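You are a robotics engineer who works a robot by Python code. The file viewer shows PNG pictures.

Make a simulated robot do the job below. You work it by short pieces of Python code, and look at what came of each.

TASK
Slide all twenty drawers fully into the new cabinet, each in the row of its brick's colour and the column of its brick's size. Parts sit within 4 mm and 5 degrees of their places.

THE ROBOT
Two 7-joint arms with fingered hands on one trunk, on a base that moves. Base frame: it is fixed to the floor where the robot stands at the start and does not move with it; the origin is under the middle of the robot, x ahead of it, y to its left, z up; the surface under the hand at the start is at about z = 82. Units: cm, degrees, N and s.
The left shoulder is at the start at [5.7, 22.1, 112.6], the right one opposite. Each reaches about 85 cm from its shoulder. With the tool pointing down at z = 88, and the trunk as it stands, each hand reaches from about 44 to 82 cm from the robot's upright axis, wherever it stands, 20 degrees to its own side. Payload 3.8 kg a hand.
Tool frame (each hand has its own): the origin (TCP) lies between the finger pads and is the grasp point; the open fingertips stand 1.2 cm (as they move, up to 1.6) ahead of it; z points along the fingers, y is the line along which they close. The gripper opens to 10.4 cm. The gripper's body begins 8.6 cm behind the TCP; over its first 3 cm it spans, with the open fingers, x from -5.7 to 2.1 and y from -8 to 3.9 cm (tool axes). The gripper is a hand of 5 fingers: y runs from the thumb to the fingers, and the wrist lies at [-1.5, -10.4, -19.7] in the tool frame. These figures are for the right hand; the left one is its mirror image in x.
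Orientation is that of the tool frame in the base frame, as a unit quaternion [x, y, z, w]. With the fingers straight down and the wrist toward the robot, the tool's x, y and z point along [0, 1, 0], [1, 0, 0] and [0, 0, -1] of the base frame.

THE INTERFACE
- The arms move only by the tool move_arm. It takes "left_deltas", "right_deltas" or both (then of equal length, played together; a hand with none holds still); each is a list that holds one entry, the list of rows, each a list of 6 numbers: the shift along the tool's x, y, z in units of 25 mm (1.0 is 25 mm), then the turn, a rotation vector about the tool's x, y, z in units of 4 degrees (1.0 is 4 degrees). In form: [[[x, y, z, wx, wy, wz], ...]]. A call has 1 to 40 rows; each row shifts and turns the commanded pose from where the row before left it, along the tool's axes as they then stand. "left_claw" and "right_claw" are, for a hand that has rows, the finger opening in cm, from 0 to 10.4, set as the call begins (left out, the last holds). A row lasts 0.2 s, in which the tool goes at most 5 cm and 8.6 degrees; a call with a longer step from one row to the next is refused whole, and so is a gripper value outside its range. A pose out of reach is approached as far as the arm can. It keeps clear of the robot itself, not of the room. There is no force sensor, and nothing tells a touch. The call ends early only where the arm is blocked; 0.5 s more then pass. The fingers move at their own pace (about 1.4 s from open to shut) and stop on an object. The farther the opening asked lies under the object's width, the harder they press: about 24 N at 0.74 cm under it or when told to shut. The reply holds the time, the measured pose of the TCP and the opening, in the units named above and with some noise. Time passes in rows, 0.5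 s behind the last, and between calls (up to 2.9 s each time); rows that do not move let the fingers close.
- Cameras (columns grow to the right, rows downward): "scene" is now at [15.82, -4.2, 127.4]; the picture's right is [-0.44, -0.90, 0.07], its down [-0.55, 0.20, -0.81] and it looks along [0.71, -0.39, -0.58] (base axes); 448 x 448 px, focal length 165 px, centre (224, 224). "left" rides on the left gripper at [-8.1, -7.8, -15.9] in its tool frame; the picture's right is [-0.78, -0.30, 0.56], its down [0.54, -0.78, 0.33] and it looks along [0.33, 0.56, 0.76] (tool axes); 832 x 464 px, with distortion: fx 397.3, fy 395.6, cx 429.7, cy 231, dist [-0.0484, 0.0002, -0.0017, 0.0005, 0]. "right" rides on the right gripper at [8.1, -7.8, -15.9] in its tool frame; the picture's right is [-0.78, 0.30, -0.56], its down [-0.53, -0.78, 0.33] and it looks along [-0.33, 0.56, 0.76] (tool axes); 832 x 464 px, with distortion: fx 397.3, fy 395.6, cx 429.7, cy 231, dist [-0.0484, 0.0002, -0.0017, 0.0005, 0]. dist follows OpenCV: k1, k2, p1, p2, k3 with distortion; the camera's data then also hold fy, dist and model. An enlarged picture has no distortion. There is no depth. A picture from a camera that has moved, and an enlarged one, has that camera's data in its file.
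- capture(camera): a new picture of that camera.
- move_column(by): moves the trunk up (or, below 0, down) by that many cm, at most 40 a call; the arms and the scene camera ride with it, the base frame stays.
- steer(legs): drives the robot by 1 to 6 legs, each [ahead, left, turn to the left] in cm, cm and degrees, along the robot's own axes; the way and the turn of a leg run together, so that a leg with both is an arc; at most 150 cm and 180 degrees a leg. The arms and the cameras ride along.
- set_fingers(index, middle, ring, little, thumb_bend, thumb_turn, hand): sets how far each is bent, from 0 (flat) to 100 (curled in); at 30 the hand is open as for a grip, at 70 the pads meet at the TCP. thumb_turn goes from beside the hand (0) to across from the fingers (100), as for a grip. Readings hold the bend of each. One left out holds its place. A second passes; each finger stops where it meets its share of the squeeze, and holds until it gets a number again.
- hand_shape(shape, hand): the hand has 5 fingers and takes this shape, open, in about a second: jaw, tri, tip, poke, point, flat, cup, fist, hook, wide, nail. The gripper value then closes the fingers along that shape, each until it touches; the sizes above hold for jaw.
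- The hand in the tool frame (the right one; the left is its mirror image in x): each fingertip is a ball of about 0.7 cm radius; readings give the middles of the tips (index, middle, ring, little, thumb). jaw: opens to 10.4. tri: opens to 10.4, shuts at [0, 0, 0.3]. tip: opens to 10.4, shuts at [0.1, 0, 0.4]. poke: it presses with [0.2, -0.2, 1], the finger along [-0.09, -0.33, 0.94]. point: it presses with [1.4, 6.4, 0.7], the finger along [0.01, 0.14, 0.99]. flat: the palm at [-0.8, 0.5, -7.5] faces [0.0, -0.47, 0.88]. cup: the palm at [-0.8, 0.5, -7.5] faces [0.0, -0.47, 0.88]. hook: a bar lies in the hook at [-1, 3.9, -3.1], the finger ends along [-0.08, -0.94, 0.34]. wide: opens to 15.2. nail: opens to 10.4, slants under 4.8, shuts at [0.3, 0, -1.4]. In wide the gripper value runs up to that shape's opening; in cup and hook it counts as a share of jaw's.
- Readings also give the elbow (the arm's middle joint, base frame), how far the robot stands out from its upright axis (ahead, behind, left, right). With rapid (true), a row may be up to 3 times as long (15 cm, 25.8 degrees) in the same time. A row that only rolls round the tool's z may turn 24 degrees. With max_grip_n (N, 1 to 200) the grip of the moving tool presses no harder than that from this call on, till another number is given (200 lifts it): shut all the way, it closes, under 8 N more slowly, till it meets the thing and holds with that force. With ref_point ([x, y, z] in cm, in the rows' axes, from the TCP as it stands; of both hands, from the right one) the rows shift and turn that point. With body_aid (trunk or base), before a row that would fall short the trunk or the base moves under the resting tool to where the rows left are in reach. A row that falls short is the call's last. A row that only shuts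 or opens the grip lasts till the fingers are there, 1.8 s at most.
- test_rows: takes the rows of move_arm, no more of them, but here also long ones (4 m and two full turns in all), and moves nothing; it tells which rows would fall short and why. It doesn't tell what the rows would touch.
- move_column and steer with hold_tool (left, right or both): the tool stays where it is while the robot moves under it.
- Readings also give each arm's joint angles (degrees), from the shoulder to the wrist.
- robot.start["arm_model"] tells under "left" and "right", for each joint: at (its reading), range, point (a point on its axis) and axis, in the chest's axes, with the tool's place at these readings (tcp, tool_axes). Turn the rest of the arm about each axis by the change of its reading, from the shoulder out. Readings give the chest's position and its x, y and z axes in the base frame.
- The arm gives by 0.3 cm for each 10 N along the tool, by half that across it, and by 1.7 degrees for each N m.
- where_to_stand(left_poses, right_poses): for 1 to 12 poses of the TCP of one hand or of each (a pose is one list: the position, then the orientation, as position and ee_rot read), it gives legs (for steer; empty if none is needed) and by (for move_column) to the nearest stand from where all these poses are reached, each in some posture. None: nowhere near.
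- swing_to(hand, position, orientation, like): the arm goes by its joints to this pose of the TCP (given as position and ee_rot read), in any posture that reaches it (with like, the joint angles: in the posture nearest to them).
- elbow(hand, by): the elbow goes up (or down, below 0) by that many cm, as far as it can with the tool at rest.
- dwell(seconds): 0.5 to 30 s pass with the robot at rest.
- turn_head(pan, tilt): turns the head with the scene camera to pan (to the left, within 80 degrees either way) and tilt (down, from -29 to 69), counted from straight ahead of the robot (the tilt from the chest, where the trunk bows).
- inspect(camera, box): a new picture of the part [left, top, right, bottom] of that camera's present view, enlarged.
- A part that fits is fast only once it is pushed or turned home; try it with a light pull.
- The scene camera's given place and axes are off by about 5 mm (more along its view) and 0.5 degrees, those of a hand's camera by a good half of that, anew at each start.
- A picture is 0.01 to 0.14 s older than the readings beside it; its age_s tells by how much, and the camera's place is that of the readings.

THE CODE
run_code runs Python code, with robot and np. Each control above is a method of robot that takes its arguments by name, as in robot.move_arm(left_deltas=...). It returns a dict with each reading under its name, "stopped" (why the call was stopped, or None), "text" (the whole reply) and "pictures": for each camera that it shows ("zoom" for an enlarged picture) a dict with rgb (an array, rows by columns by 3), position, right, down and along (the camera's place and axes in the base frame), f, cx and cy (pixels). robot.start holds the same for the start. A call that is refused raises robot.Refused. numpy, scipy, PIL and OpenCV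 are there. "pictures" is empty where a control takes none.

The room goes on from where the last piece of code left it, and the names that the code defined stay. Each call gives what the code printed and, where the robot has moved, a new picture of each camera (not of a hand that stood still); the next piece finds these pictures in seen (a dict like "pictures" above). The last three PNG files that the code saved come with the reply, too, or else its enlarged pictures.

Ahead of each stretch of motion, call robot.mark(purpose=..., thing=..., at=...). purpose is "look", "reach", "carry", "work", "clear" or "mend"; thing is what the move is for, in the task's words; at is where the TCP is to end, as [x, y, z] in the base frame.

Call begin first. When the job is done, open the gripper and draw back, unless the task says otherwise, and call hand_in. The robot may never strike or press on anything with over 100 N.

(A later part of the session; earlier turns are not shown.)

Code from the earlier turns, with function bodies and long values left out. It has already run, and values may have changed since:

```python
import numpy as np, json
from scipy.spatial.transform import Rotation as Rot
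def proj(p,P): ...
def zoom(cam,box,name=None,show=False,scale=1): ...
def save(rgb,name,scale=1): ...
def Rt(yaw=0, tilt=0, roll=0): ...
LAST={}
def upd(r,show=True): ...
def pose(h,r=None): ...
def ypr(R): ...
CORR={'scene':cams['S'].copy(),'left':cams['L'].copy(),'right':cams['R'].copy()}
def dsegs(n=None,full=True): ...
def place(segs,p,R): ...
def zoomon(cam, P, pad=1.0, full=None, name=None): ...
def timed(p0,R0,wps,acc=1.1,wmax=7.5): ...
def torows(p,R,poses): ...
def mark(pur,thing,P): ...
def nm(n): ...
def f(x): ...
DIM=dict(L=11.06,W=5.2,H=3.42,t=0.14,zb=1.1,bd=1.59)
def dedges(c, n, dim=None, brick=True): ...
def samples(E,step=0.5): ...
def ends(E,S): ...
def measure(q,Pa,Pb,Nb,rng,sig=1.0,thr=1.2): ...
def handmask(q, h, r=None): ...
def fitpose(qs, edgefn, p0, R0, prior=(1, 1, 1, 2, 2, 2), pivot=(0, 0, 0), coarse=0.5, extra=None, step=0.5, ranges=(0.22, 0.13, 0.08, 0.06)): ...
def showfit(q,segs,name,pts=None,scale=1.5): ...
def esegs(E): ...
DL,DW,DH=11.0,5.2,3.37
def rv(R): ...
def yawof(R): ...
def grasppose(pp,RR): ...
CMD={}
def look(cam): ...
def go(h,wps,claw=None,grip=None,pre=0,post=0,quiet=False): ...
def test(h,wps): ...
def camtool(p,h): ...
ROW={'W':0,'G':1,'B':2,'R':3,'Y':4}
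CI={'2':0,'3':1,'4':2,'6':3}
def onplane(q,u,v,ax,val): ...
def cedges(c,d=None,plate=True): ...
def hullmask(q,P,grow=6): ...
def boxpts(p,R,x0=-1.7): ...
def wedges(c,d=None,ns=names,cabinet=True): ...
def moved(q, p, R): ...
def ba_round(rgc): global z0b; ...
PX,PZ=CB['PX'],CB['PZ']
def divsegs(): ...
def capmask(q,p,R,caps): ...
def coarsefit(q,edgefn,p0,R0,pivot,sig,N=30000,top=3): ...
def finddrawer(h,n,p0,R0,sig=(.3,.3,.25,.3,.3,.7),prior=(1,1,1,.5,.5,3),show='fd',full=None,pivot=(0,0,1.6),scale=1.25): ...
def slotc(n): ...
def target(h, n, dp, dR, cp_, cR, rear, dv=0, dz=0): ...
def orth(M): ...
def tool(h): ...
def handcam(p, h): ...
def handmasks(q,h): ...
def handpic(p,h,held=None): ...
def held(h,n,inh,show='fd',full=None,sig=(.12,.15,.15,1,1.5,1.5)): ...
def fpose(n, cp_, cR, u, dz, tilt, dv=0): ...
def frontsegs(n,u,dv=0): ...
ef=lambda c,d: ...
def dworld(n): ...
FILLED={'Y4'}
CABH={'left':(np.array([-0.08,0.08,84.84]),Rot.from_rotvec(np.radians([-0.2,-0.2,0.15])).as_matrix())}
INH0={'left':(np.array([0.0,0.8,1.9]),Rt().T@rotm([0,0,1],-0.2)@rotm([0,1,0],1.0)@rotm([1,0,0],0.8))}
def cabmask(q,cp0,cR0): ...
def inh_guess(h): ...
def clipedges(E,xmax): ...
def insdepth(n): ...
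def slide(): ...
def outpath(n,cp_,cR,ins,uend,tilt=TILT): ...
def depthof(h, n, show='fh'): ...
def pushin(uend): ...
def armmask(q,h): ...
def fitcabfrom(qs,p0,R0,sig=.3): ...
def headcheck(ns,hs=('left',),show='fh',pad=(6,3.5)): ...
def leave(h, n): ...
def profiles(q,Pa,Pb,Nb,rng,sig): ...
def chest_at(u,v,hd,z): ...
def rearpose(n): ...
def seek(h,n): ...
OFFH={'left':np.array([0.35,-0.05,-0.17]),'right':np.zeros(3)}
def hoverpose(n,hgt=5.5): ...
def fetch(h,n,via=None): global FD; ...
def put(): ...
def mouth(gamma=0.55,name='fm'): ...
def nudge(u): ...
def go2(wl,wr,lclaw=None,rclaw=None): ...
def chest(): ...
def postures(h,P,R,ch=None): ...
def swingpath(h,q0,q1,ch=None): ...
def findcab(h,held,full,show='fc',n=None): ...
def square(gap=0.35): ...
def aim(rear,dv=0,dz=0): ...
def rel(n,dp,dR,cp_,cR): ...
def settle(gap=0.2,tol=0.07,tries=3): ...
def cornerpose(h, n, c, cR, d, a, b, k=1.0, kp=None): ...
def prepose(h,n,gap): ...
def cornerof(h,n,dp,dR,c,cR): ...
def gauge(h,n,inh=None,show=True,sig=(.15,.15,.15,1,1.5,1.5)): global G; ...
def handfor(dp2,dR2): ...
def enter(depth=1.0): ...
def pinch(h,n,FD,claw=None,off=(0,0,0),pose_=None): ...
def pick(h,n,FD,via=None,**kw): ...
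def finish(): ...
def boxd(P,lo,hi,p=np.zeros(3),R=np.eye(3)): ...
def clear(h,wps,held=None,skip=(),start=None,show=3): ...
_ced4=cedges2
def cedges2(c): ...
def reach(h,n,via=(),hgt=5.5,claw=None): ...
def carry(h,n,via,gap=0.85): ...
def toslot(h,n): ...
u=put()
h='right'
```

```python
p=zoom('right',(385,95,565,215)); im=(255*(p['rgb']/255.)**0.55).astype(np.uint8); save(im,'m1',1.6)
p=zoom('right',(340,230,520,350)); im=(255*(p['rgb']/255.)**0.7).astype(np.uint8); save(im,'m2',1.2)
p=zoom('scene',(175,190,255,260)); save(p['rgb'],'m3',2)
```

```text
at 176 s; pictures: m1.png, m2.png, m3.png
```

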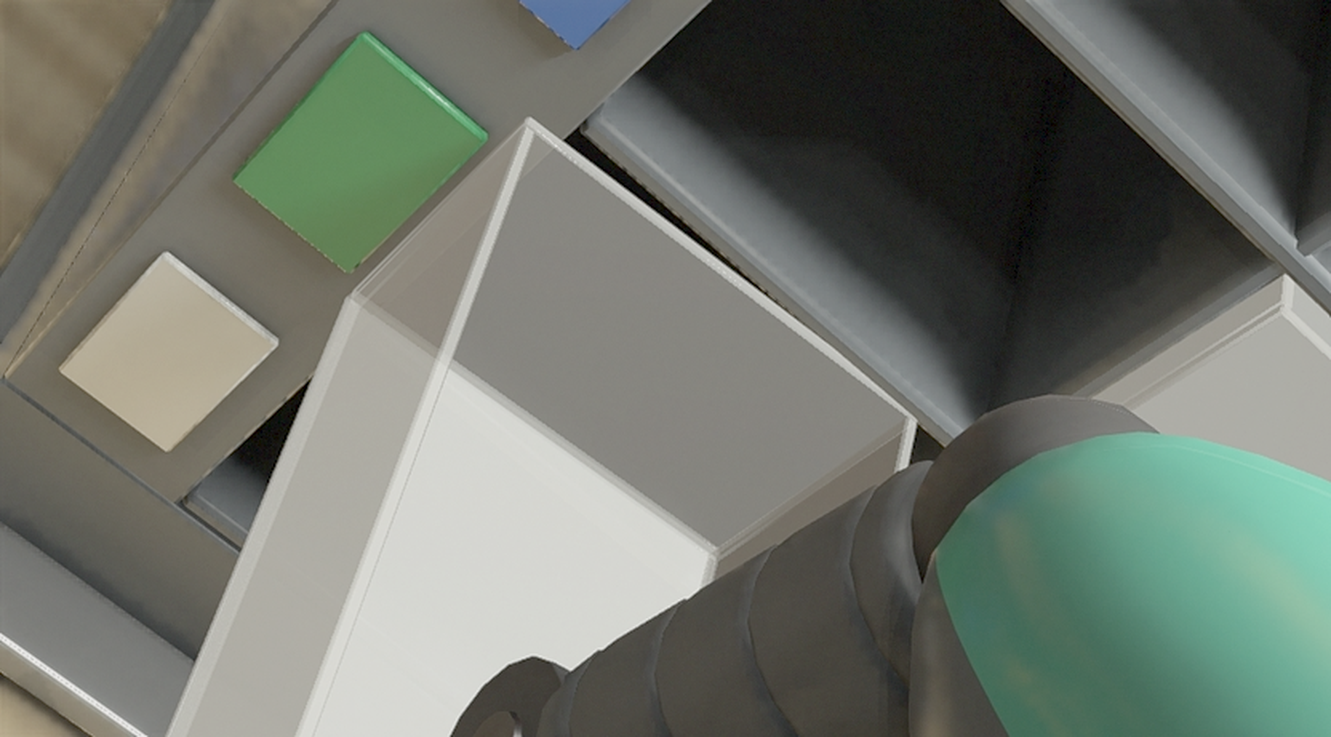

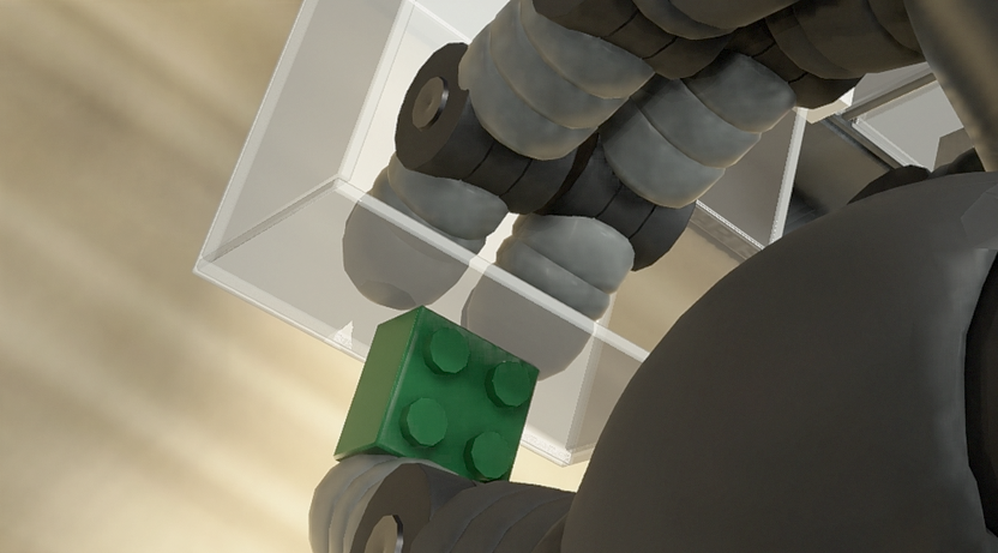

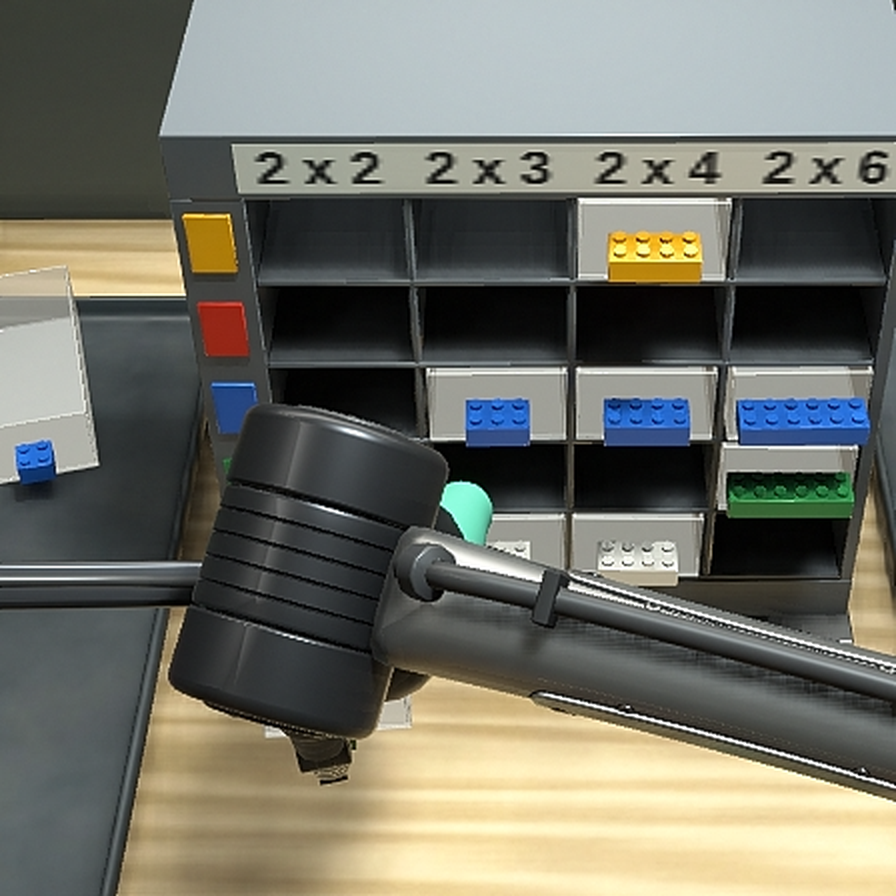

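```python
h='right'; n='G2'
P,R=CMD[h]
P2,R2=handfor(*cornerpose(h,n,G['c'],G['cR'],-0.7,0.15,0.35))
mark('mend',nm(n)+': back off from the slot mouth',P2)
go(h,[(P+[-1.1,0,0],R,0.8,0.3),(P2,R2,0.8)])
Gold=dict(G)
gauge(h,n,G['inh'],sig=(.2,.2,.25,1.5,2,2.5)); mouth()
```

```text
right 5 rows at [-12.94   7.3   89.55] ypr [ 7.71 10.48  0.46] err [-0.1   0.03 -0.04] [0.01 0.07 0.22] w 1.26 q [53.4, 17.3, -83.4, 93.7, 7.3, -71.0, 76.9]
drawer G2 [-12.13   7.33  87.8 ] rot [-0.31 -4.63  3.28] n 119 inl 0.93 sd [0.04 0.02 0.04 0.14 0.13 0.09]
  in tool [-0.04  0.37  1.89] [ 5.94 -1.47  4.18] inl 0.95 242
cabinet [-0.13 -0.05 84.88] rot [ 0.25 -0.61  0.1 ] n 363 inl 0.88 sd [0.03 0.01 0.   0.03 0.17 0.11]
leading corner (depth, from wall, over floor) [-0.86 -0.4  -0.37] rot [-0.56 -4.    3.17]
at 178 s; pictures: scene, right, fd.png, fc.png, fm.png
```

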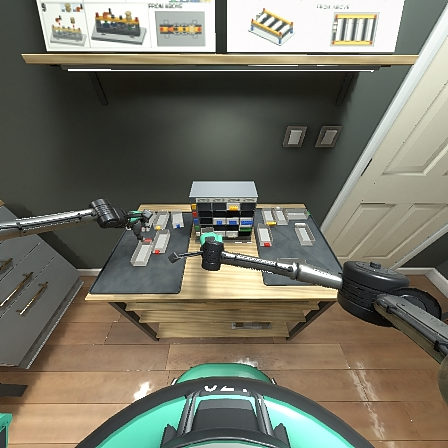

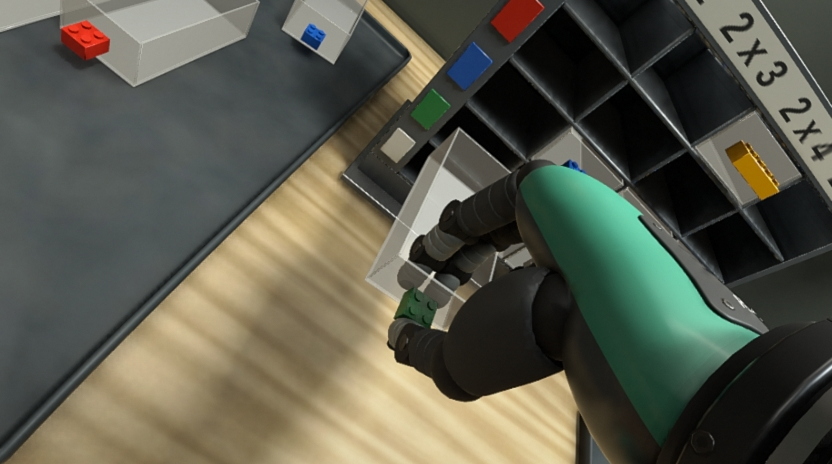

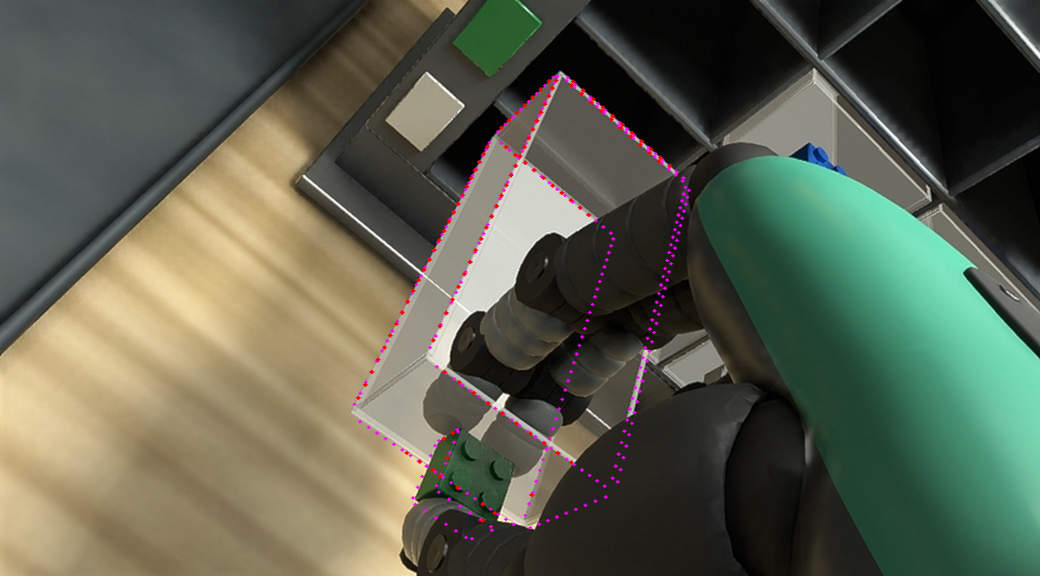

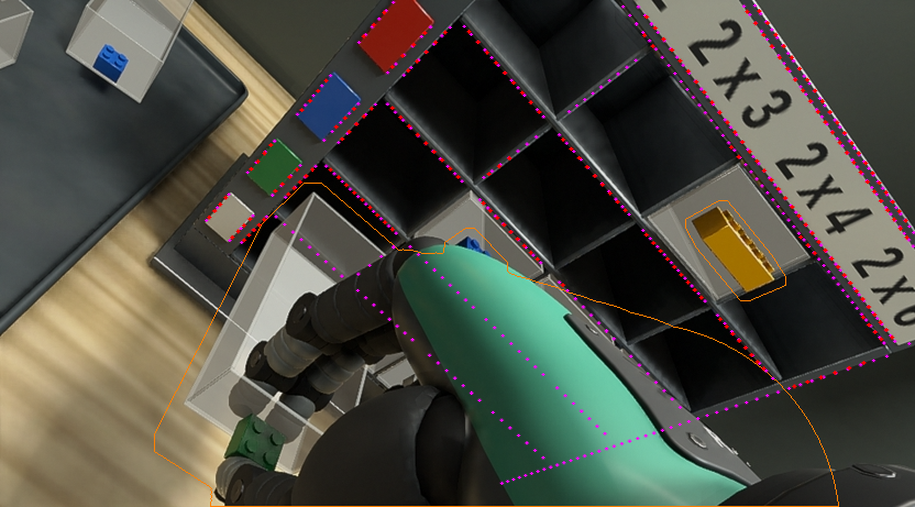

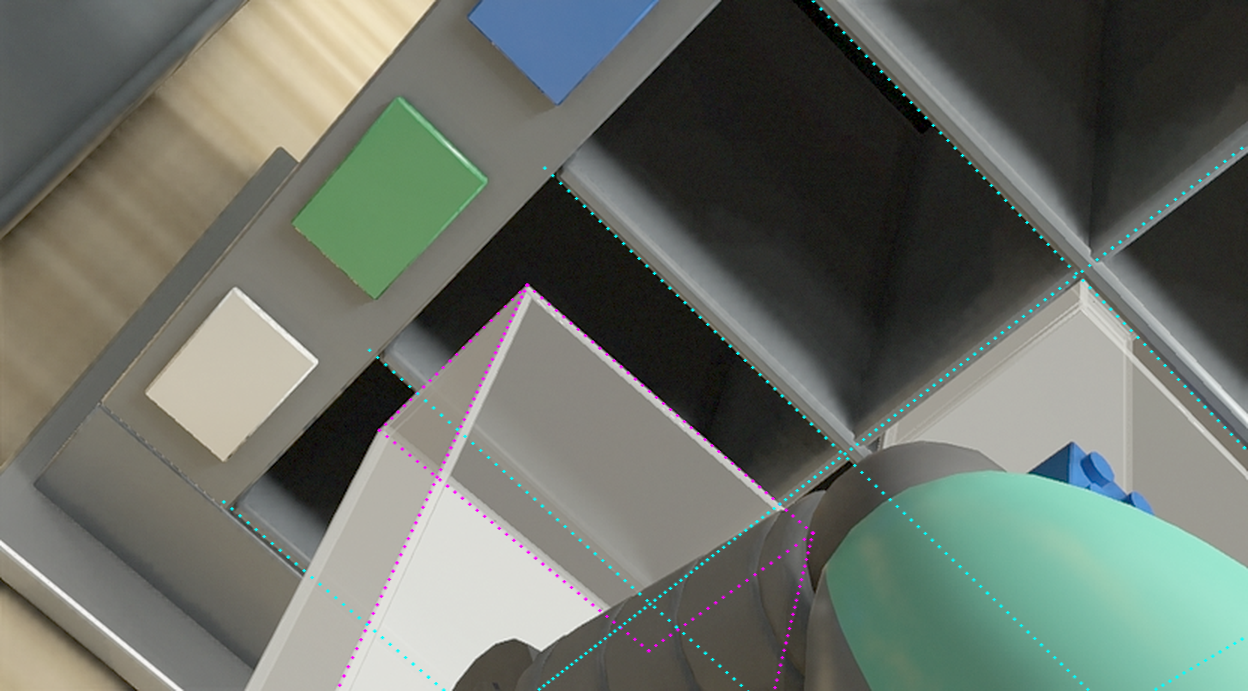

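```python
full,_=look('right'); q=handcam(full,'right'); p,R=tool('right')
pts=np.array([[DL,2.6,DH],[DL,2.6,0],[DL,-2.6,DH],[0,2.6,DH]])
for nm_,inh in (('old',Gold['inh']),('new',G['inh'])):
    X=p+(inh[0]+pts@inh[1].T)@R.T; print(nm_,proj(q,X).round(1).tolist(), inh[0], rv(inh[1]@Rt()))
print(Gold['corner'],Gold['c'],Gold['c2'],G['c'])
print(CORR, OFFH)
```

```text
old [[460.3, 116.0], [429.2, 145.0], [520.6, 167.3], [398.0, 259.8]] [-0.04  0.49  1.85] [ 1.93 -0.61  1.39]
new [[458.6, 127.1], [428.3, 156.7], [517.3, 177.8], [398.0, 255.8]] [-0.04  0.37  1.89] [ 5.94 -1.47  4.18]
[-1.02  0.1   0.49] [-0.16 -0.06 84.97] [ 0.37 -0.1  85.07] [-0.13 -0.05 84.88]
{'scene': array([-0.3 ,  0.05,  0.3 ,  0.1 ,  0.1 , -0.05]), 'left': array([0.1 , 0.03, 0.  , 0.  , 0.  , 0.  ]), 'right': array([ 0.15, -0.12,  0.  ,  0.  ,  0.  ,  0.  ])} {'left': array([ 0.35, -0.05, -0.17]), 'right': array([0.13, 0.06, 0.14])}
at 178 s; pictures: none, as the robot has not moved
```

```python
PIT=9
def enter(depth=1.0):
    h,n=G['h'],G['n']; G['cmd']=CMD[h]; e0=pose(h)[0]-CMD[h][0]
    f=lambda *a,**k:handfor(*cornerpose(h,n,G['c'],G['cR'],*a,**k))
    P0,R0=CMD[h]; d0=max(-0.25,min(-0.1,G['corner'][0]+0.1)); first=f(d0,0.26,0.27)
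    poses=timed(P0,R0,[(*first,0.5)])+[f(0.08,0.26,0.27),f(0.31,0.24,0.25),f(0.33,0.06,0.22),f(0.34,-0.09,0.2),f(0.35,-0.09,0.2,0.6,1),f(0.37,-0.06,0.18,0.25,1),f(0.39,0.0,0.05,0,1),f(0.42,0.02,-0.07,0,1),
          f(0.50,0.03,-0.07,0,0.72),f(0.62,0.03,-0.07,0,0.42),f(0.8,0.03,-0.04,0,0.15),f(depth,0.03,0.03,0)]
    fin=[f(x,0.1,0.09,0) for x in (depth,DL)]
    upd(robot.move_arm(**{h+'_deltas':[torows(P0,R0,poses)]})); CMD[h]=poses[-1]
    if LAST.get('stopped'): CMD[h]=None; return False
    e=pose(h)[0]-CMD[h][0]; full,_=look(h); p,R=tool(h); dp0,dR0=p+R@G['inh'][0],R@G['inh'][1]
    c,cR,ci=findcab(h,(dp0,dR0),full,n=n,show=None)
    q=handpic(zoomon(h,place(dsegs(n),dp0,dR0),1.15,full),h)
    ef=lambda cc,d:clipedges(dedges(cc,n,d),DL-depth-1.0)
    a,b=coarsefit(q,ef,dp0,dR0,(0,0,1.6),(.08,.15,.08,.5,.8,1.0),N=12000)
    dp,dR,inf=fitpose([q],ef,a,b,prior=(.1,.1,.1,.5,.5,.5),coarse=0,pivot=(0,0,1.6),ranges=(0.1,0.06),step=0.4)
    print('entered: reading err',e,'(before',e0,') inl',round(inf['inl'],2)); r=rel(n,dp,dR,c,cR)
    q2=dict(q);q2['mask']=None; showfit(q2,[place(esegs(ef(dR.T@(q['position']-dp),DIM)),dp,dR)],'fe',inf['pts'][0],1.0)
    G.update(fin=fin,depth=depth,c2=c,cR2=cR)
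    return abs(r[0][0]-depth)<0.3 and abs(r[0][1])<0.25 and abs(r[0][2])<0.3
P,R=prepose('right','G2',0); mark('carry',nm('G2'),P+[6,0,1.5])
u=put(); print(u)
```

```text
cabinet [ 0.44 -0.15 85.15] rot [ 0.07 -0.53  0.06] n 301 inl 0.87 sd [0.03 0.01 0.01 0.03 0.18 0.1 ]
entered: reading err [-0.72  0.29 -0.12] (before [-0.1   0.03 -0.04] ) inl 0.86
against slot: rear [ 0.32  0.17 -0.53] front [-10.67  -0.16  -0.4 ] rot [-1.88  0.64  1.73]
NOT ENTERED CLEANLY
None
at 181 s; pictures: scene, right, fe.png
```

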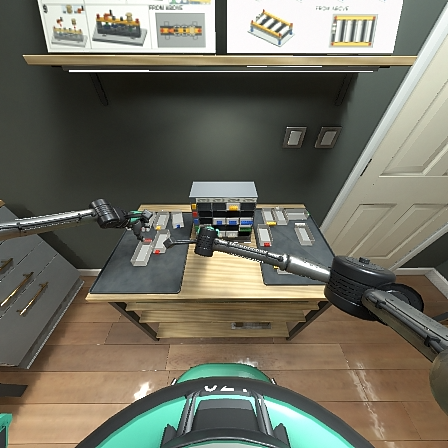

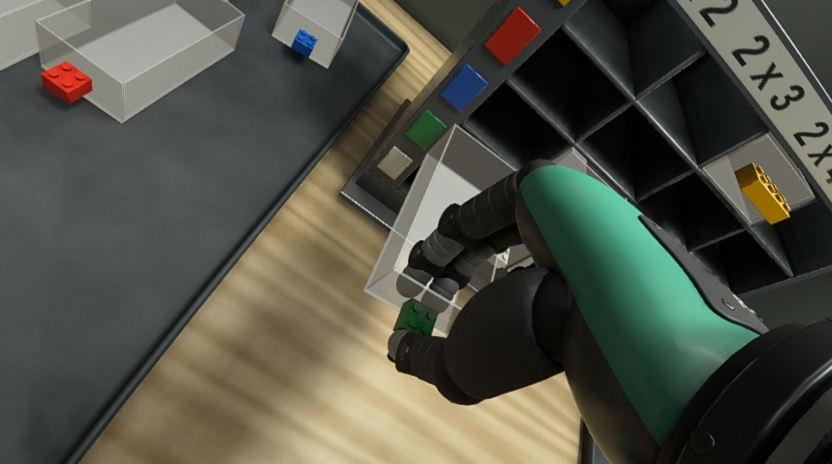

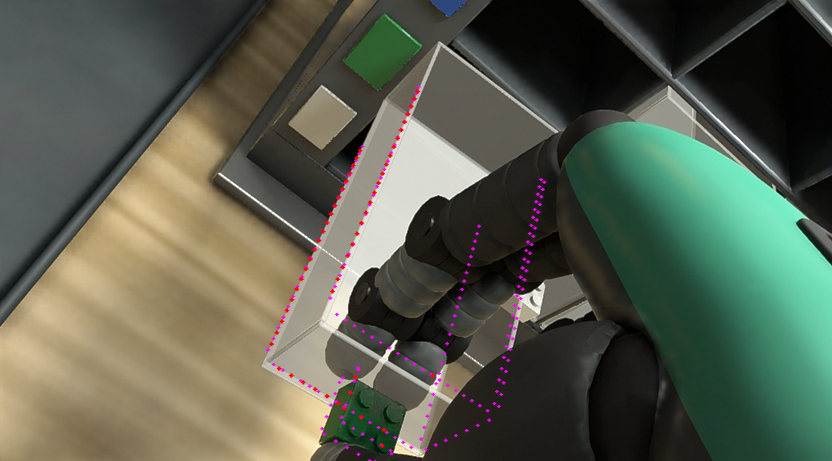

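```python
h='right'; n='G2'
print(LAST['right_width'], LAST['right_fingertips'])
p=zoom('right',(385,100,565,220)); im=(255*(p['rgb']/255.)**0.55).astype(np.uint8); save(im,'m1',1.6)
Gold2=dict(G)
full,_=look(h); dp,dR,inh=held(h,n,G['inh'],full=full,show='fd',sig=(.2,.2,.25,1.5,2,2.5))
c,cR,ci=findcab(h,(dp,dR),full,n=n,show=None); rel(n,dp,dR,c,cR)
for y in (2.6,-2.6):
    for z in (0,DH): print(y,z,cR.T@(dp+dR@[DL,y,z]-c)-slotc(n))
p=zoom('left',(0,0,832,464)); save(p['rgb'],'m2')
```

```text
1.12 [[0.76, 0.92, 0.3], [-0.95, 0.88, 0.34], [-2.47, -0.37, -6.63], [-3.63, -0.6, -7.1], [-0.13, -2.07, 0.3]]
drawer G2 [-10.45   8.12  88.88] rot [-2.03 -4.26  3.06] n 122 inl 0.95 sd [0.04 0.02 0.05 0.13 0.14 0.09]
  in tool [-0.27  0.03  1.93] [ 2.54 -3.75  1.09] inl 0.94 246
cabinet [ 0.43 -0.15 85.15] rot [ 0.07 -0.5   0.05] n 297 inl 0.87 sd [0.03 0.01 0.01 0.03 0.18 0.1 ]
against slot: rear [-0.03  0.4   0.28] front [-11.    -0.18  -0.4 ] rot [-2.14 -3.64  2.97]
2.6 0 [-0.06  2.94 -1.41]
2.6 3.37 [-0.27  3.06  1.95]
-2.6 0 [ 0.21 -2.25 -1.21]
-2.6 3.37 [-0.01 -2.13  2.15]
at 181 s; pictures: m1.png, fd.png, m2.png
```

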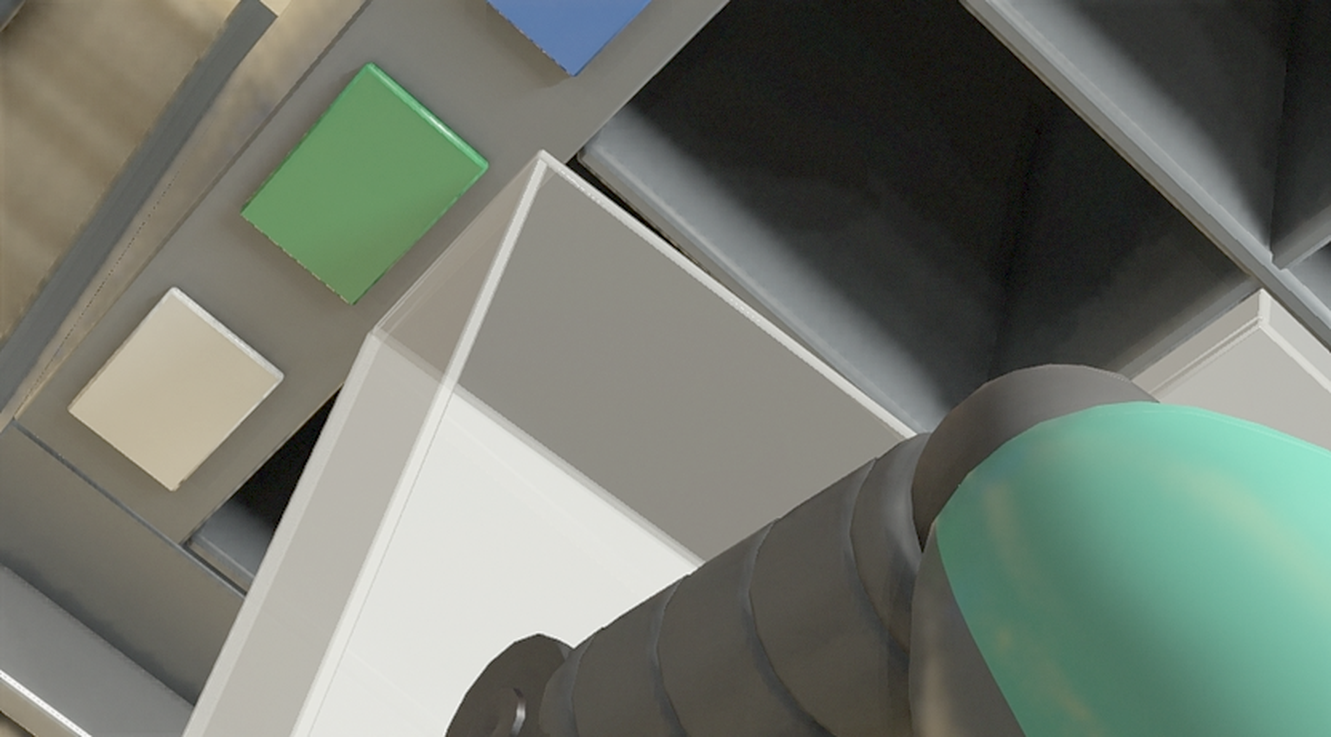

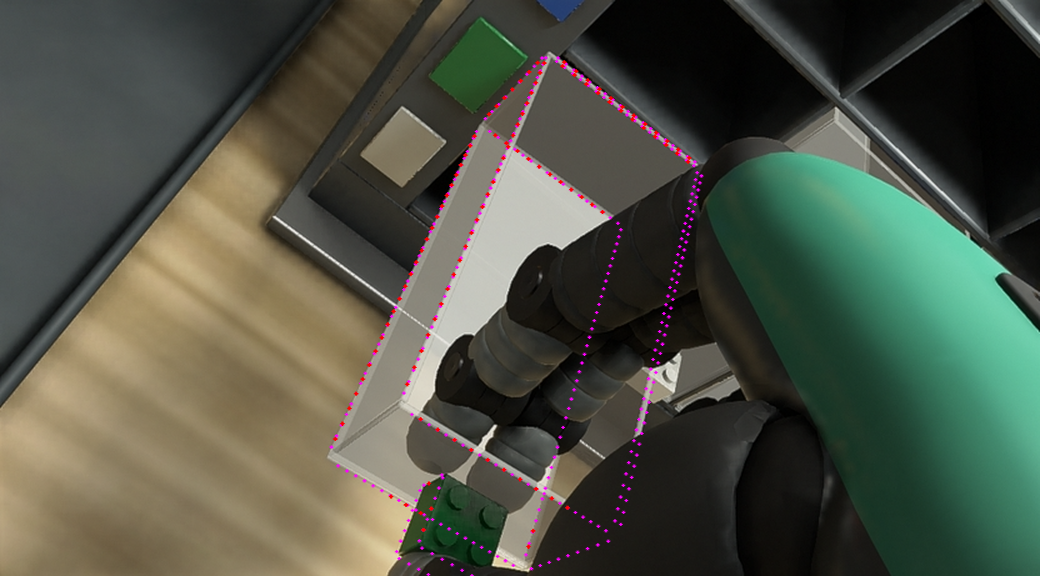

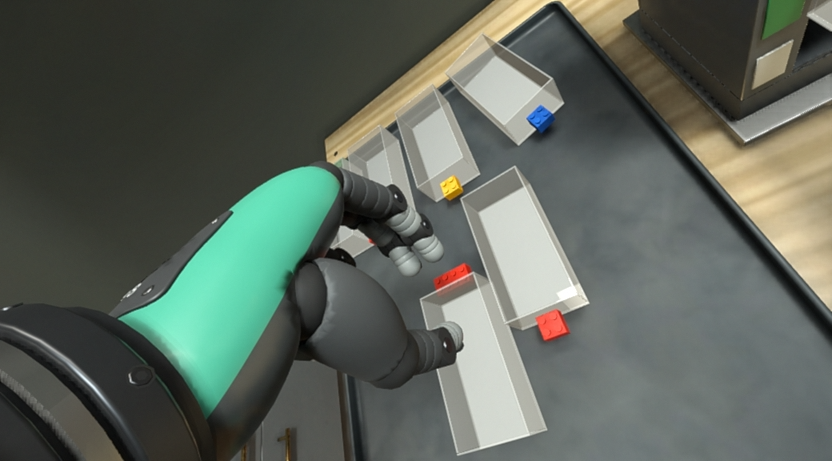

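```python
h='right'; n='G2'; YAW=10; PIT=11
P,R=CMD[h]
inh_=(Gold2['inh'][0],Rot.from_rotvec(np.radians([4.0,-1.8,2.6])).as_matrix()@Rt().T)
d,Rd=cornerpose(h,n,Gold2['c'],Gold2['cR'],-0.5,0.4,0.35); R2=Rd@inh_[1].T; P2=d-R2@inh_[0]
w=[(P+[-1.5,0,0],R,0.7,0.05),(P2,R2,0.9)]
print(ypr(R2),P2); clear(h,w,inh_,skip=(n,))
if test(h,w):
    mark('mend',nm(n)+': back off from the slot mouth',P2)
    go(h,w,post=1); print(LAST['right_fingertips'])
    gauge(h,n,inh_,sig=(.2,.2,.25,2,2,2.5)); mouth()
```

```text
[12.7  15.68  1.32] [-12.59   6.64  88.94]
  nearest: [(np.float64(-0.4), 'cabinet', 'drawer', np.float64(0.0)), (np.float64(2.3), 'brick B3', 'drawer', np.float64(0.07)), (np.float64(2.5), 'brick W3', 'drawer', np.float64(0.93))]
right 8 rows at [-12.69   6.7   88.87] ypr [12.85 15.47  1.32] err [-0.1   0.06 -0.07] [-0.05  0.2   0.15] w 1.3 q [51.7, 21.6, -84.9, 95.8, 1.3, -62.8, 77.6]
[[0.89, 1.23, 0.4], [-0.95, 1.18, 0.36], [-2.47, -0.37, -6.63], [-3.63, -0.6, -7.1], [0.02, -1.6, 0.32]]
drawer G2 [-11.74   6.76  87.13] rot [ 0.52 -8.33 10.94] n 123 inl 0.92 sd [0.04 0.01 0.04 0.13 0.11 0.09]
  in tool [-0.12  0.34  1.97] [ 7.32 -1.98  1.74] inl 0.95 246
cabinet [-0.15 -0.07 85.02] rot [ 0.25 -0.63  0.08] n 384 inl 0.83 sd [0.03 0.   0.   0.03 0.18 0.12]
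leading corner (depth, from wall, over floor) [-0.36  0.54 -0.49] rot [ 0.3  -7.69 10.88]
at 183 s; pictures: scene, right, fd.png, fc.png, fm.png
```

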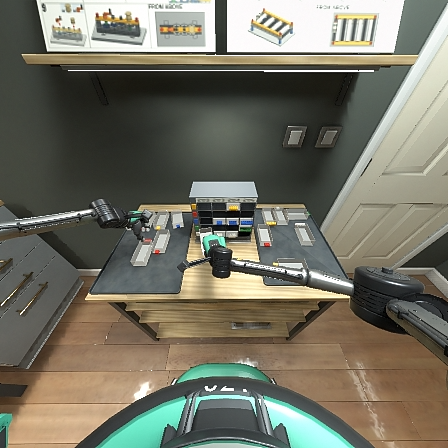

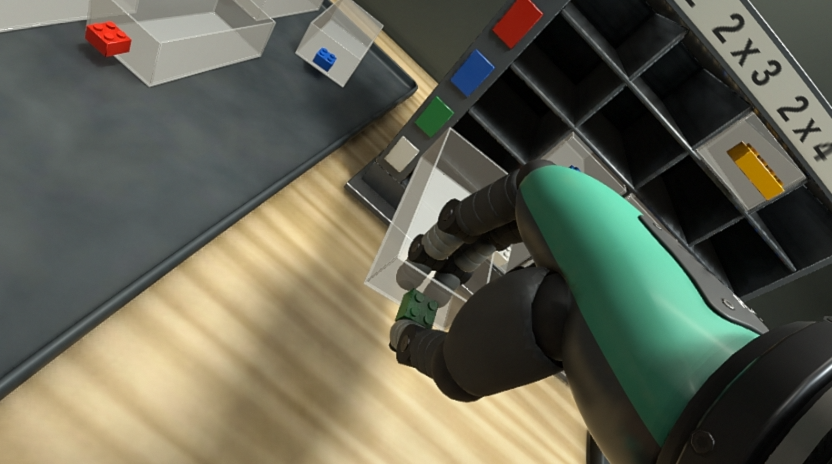

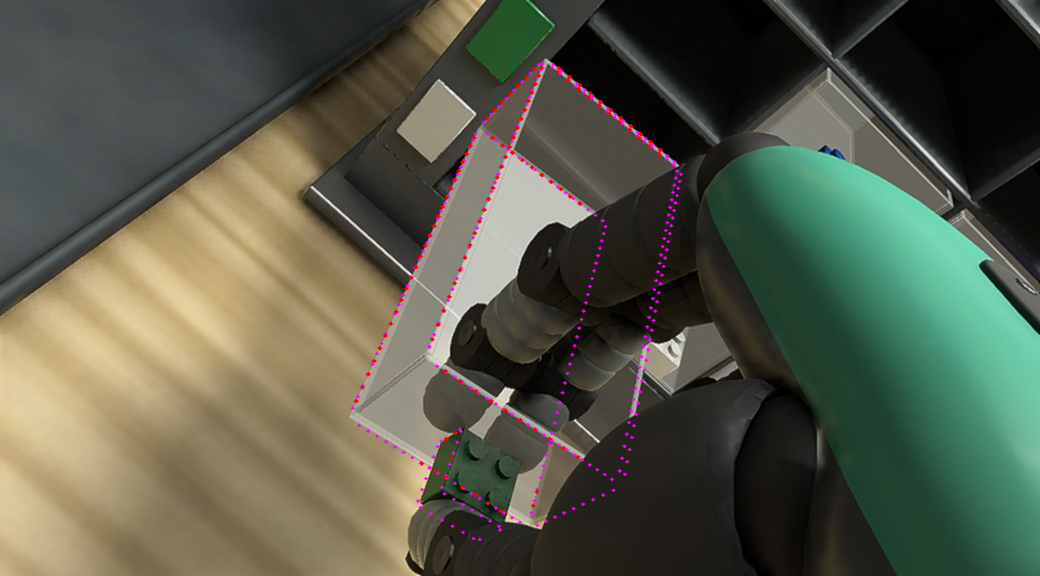

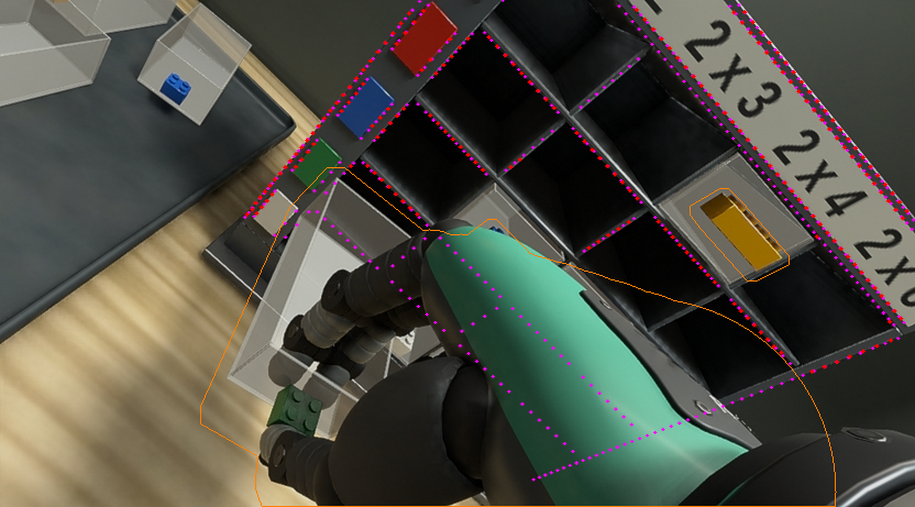

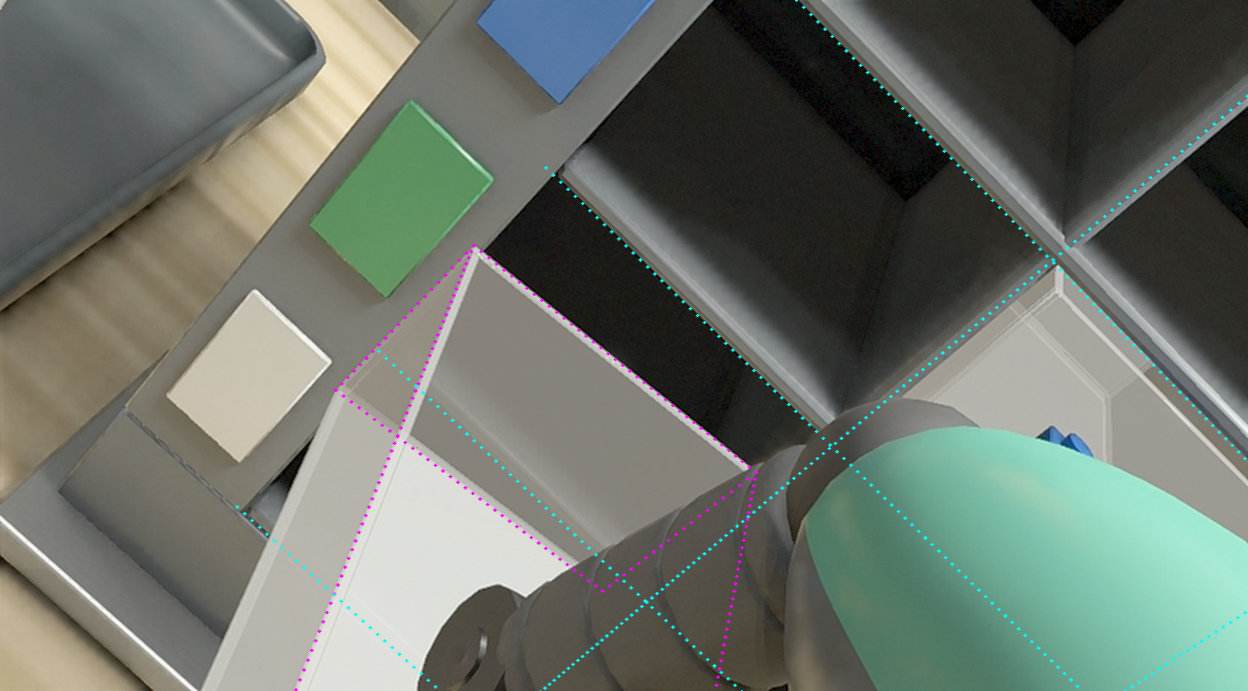

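```python
h='right'; n='G2'; G['cmd']=CMD[h]
f=lambda *a,**k:handfor(*cornerpose(h,n,G['c'],G['cR'],*a,**k))
w=[(*f(-0.3,0.42,0.38),0.5,0.05),(*f(0.48,0.42,0.38),0.35)]
P,R=prepose('right','G2',0); mark('carry',nm('G2'),P+[6,0,1.5])
go(h,w); print(LAST['right_fingertips']); G1=dict(G)
gauge(h,n,G['inh'],sig=(.1,.1,.1,1,1,1)); mouth()
```

```text
right 5 rows at [-11.82   6.66  89.17] ypr [11.91 19.16  1.49] err [-0.07 -0.05  0.02] [-0.14 -0.18  0.12] w 1.3 q [50.6, 21.3, -84.8, 95.2, -4.0, -62.2, 80.3]
[[0.89, 1.23, 0.4], [-0.95, 1.18, 0.36], [-2.47, -0.37, -6.63], [-3.63, -0.6, -7.1], [0.02, -1.6, 0.32]]
drawer G2 [-10.8    6.85  87.4 ] rot [  1.25 -11.61  10.03] n 123 inl 0.91 sd [0.04 0.01 0.03 0.12 0.11 0.09]
  in tool [-0.11  0.33  1.96] [ 7.34 -1.92  1.75] inl 0.93 245
cabinet [-0.12 -0.09 84.88] rot [ 0.36 -0.3   0.19] n 383 inl 0.84 sd [0.04 0.   0.   0.03 0.2  0.12]
leading corner (depth, from wall, over floor) [0.42 0.44 0.51] rot [  0.87 -11.27   9.88]
at 185 s; pictures: scene, right, fd.png, fc.png, fm.png
```

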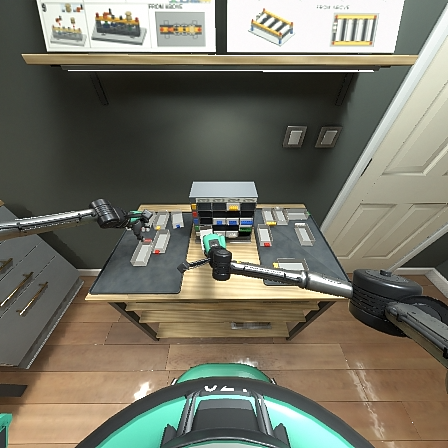

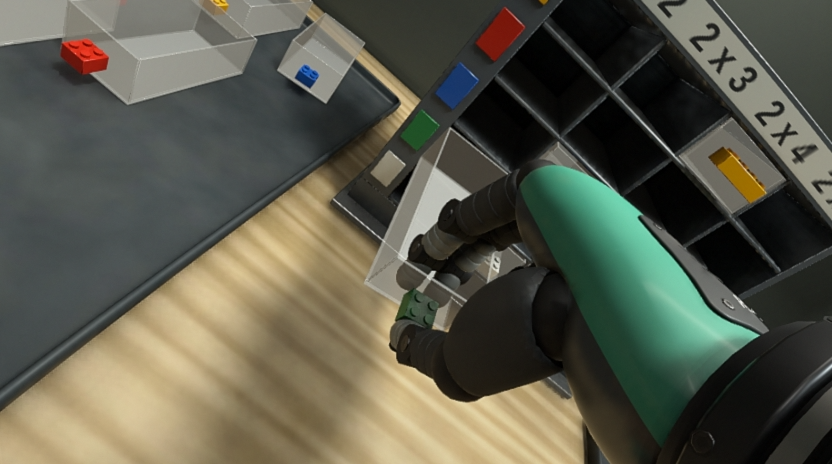

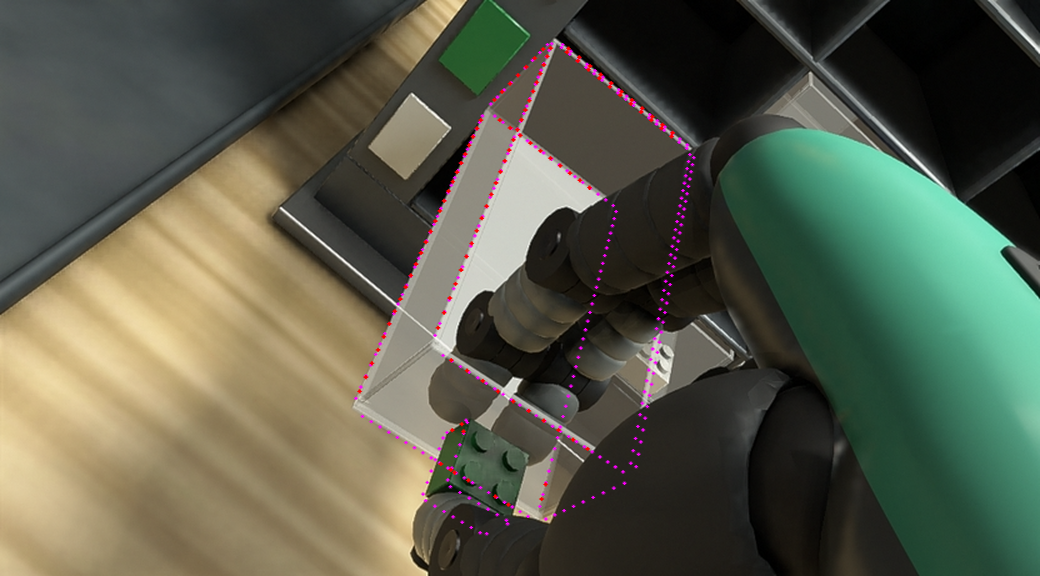

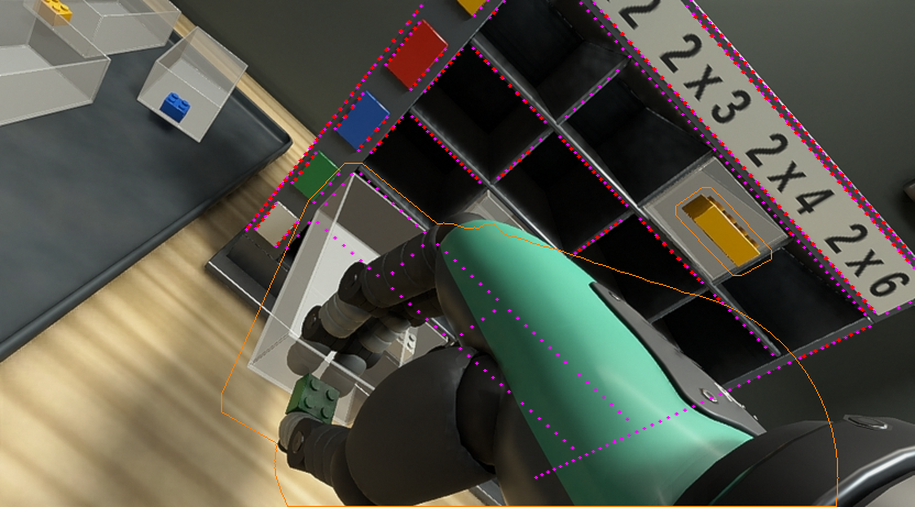

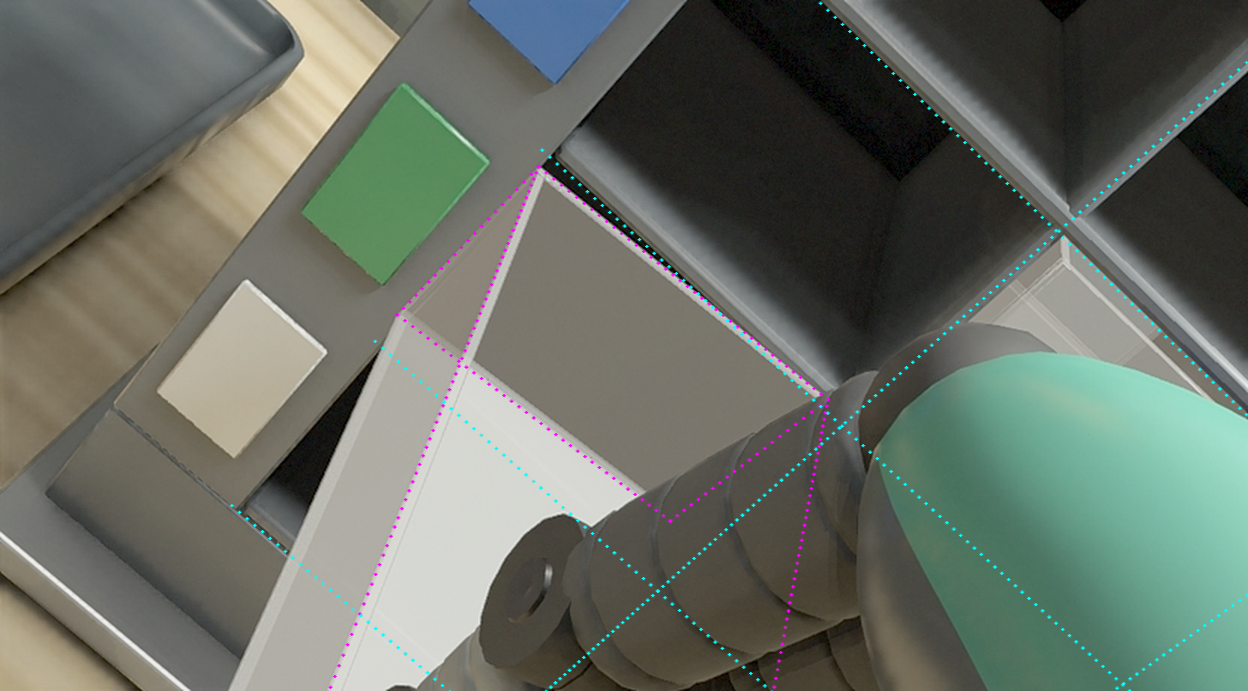

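```python
G['cmd']=CMD[h]
w=[(*f(0.47,-0.08,0.28),0.3,0.02),(*f(0.47,-0.12,0.28,0.68,1),0.4)]
go(h,w); print(LAST['right_fingertips']); G2_=dict(G)
gauge(h,n,G['inh'],sig=(.1,.1,.1,1,1,1)); mouth()
for y in (2.6,-2.6):
    for z in (0,DH): print(y,z,G['cR'].T@(G['dp']+G['dR']@[DL,y,z]-G['c'])-slotc(n))
```

```text
right 5 rows at [-11.82   6.76  89.04] ypr [ 8.74 18.64  1.81] err [-0.17 -0.03  0.05] [-0.02  0.07  0.15] w 1.3 q [49.9, 19.6, -84.0, 94.0, -4.5, -65.2, 81.5]
[[0.96, 1.19, 0.4], [-0.95, 1.18, 0.36], [-2.47, -0.37, -6.63], [-3.63, -0.6, -7.1], [0.03, -1.61, 0.29]]
drawer G2 [-10.76   6.92  87.27] rot [  1.53 -11.29   8.22] n 125 inl 0.89 sd [0.04 0.01 0.04 0.13 0.12 0.09]
  in tool [-0.07  0.31  1.93] [ 7.3  -1.24  0.57] inl 0.94 246
cabinet [-0.13 -0.04 84.94] rot [ 0.39 -0.42  0.21] n 394 inl 0.83 sd [0.04 0.   0.   0.03 0.19 0.12]
leading corner (depth, from wall, over floor) [0.48 0.11 0.24] rot [  1.11 -10.89   8.03]
2.6 0 [-0.25  2.56 -1.41]
2.6 3.37 [-0.88  2.45  1.9 ]
-2.6 0 [ 0.48 -2.59 -1.44]
-2.6 3.37 [-0.15 -2.7   1.87]
at 186 s; pictures: scene, right, fd.png, fc.png, fm.png
```

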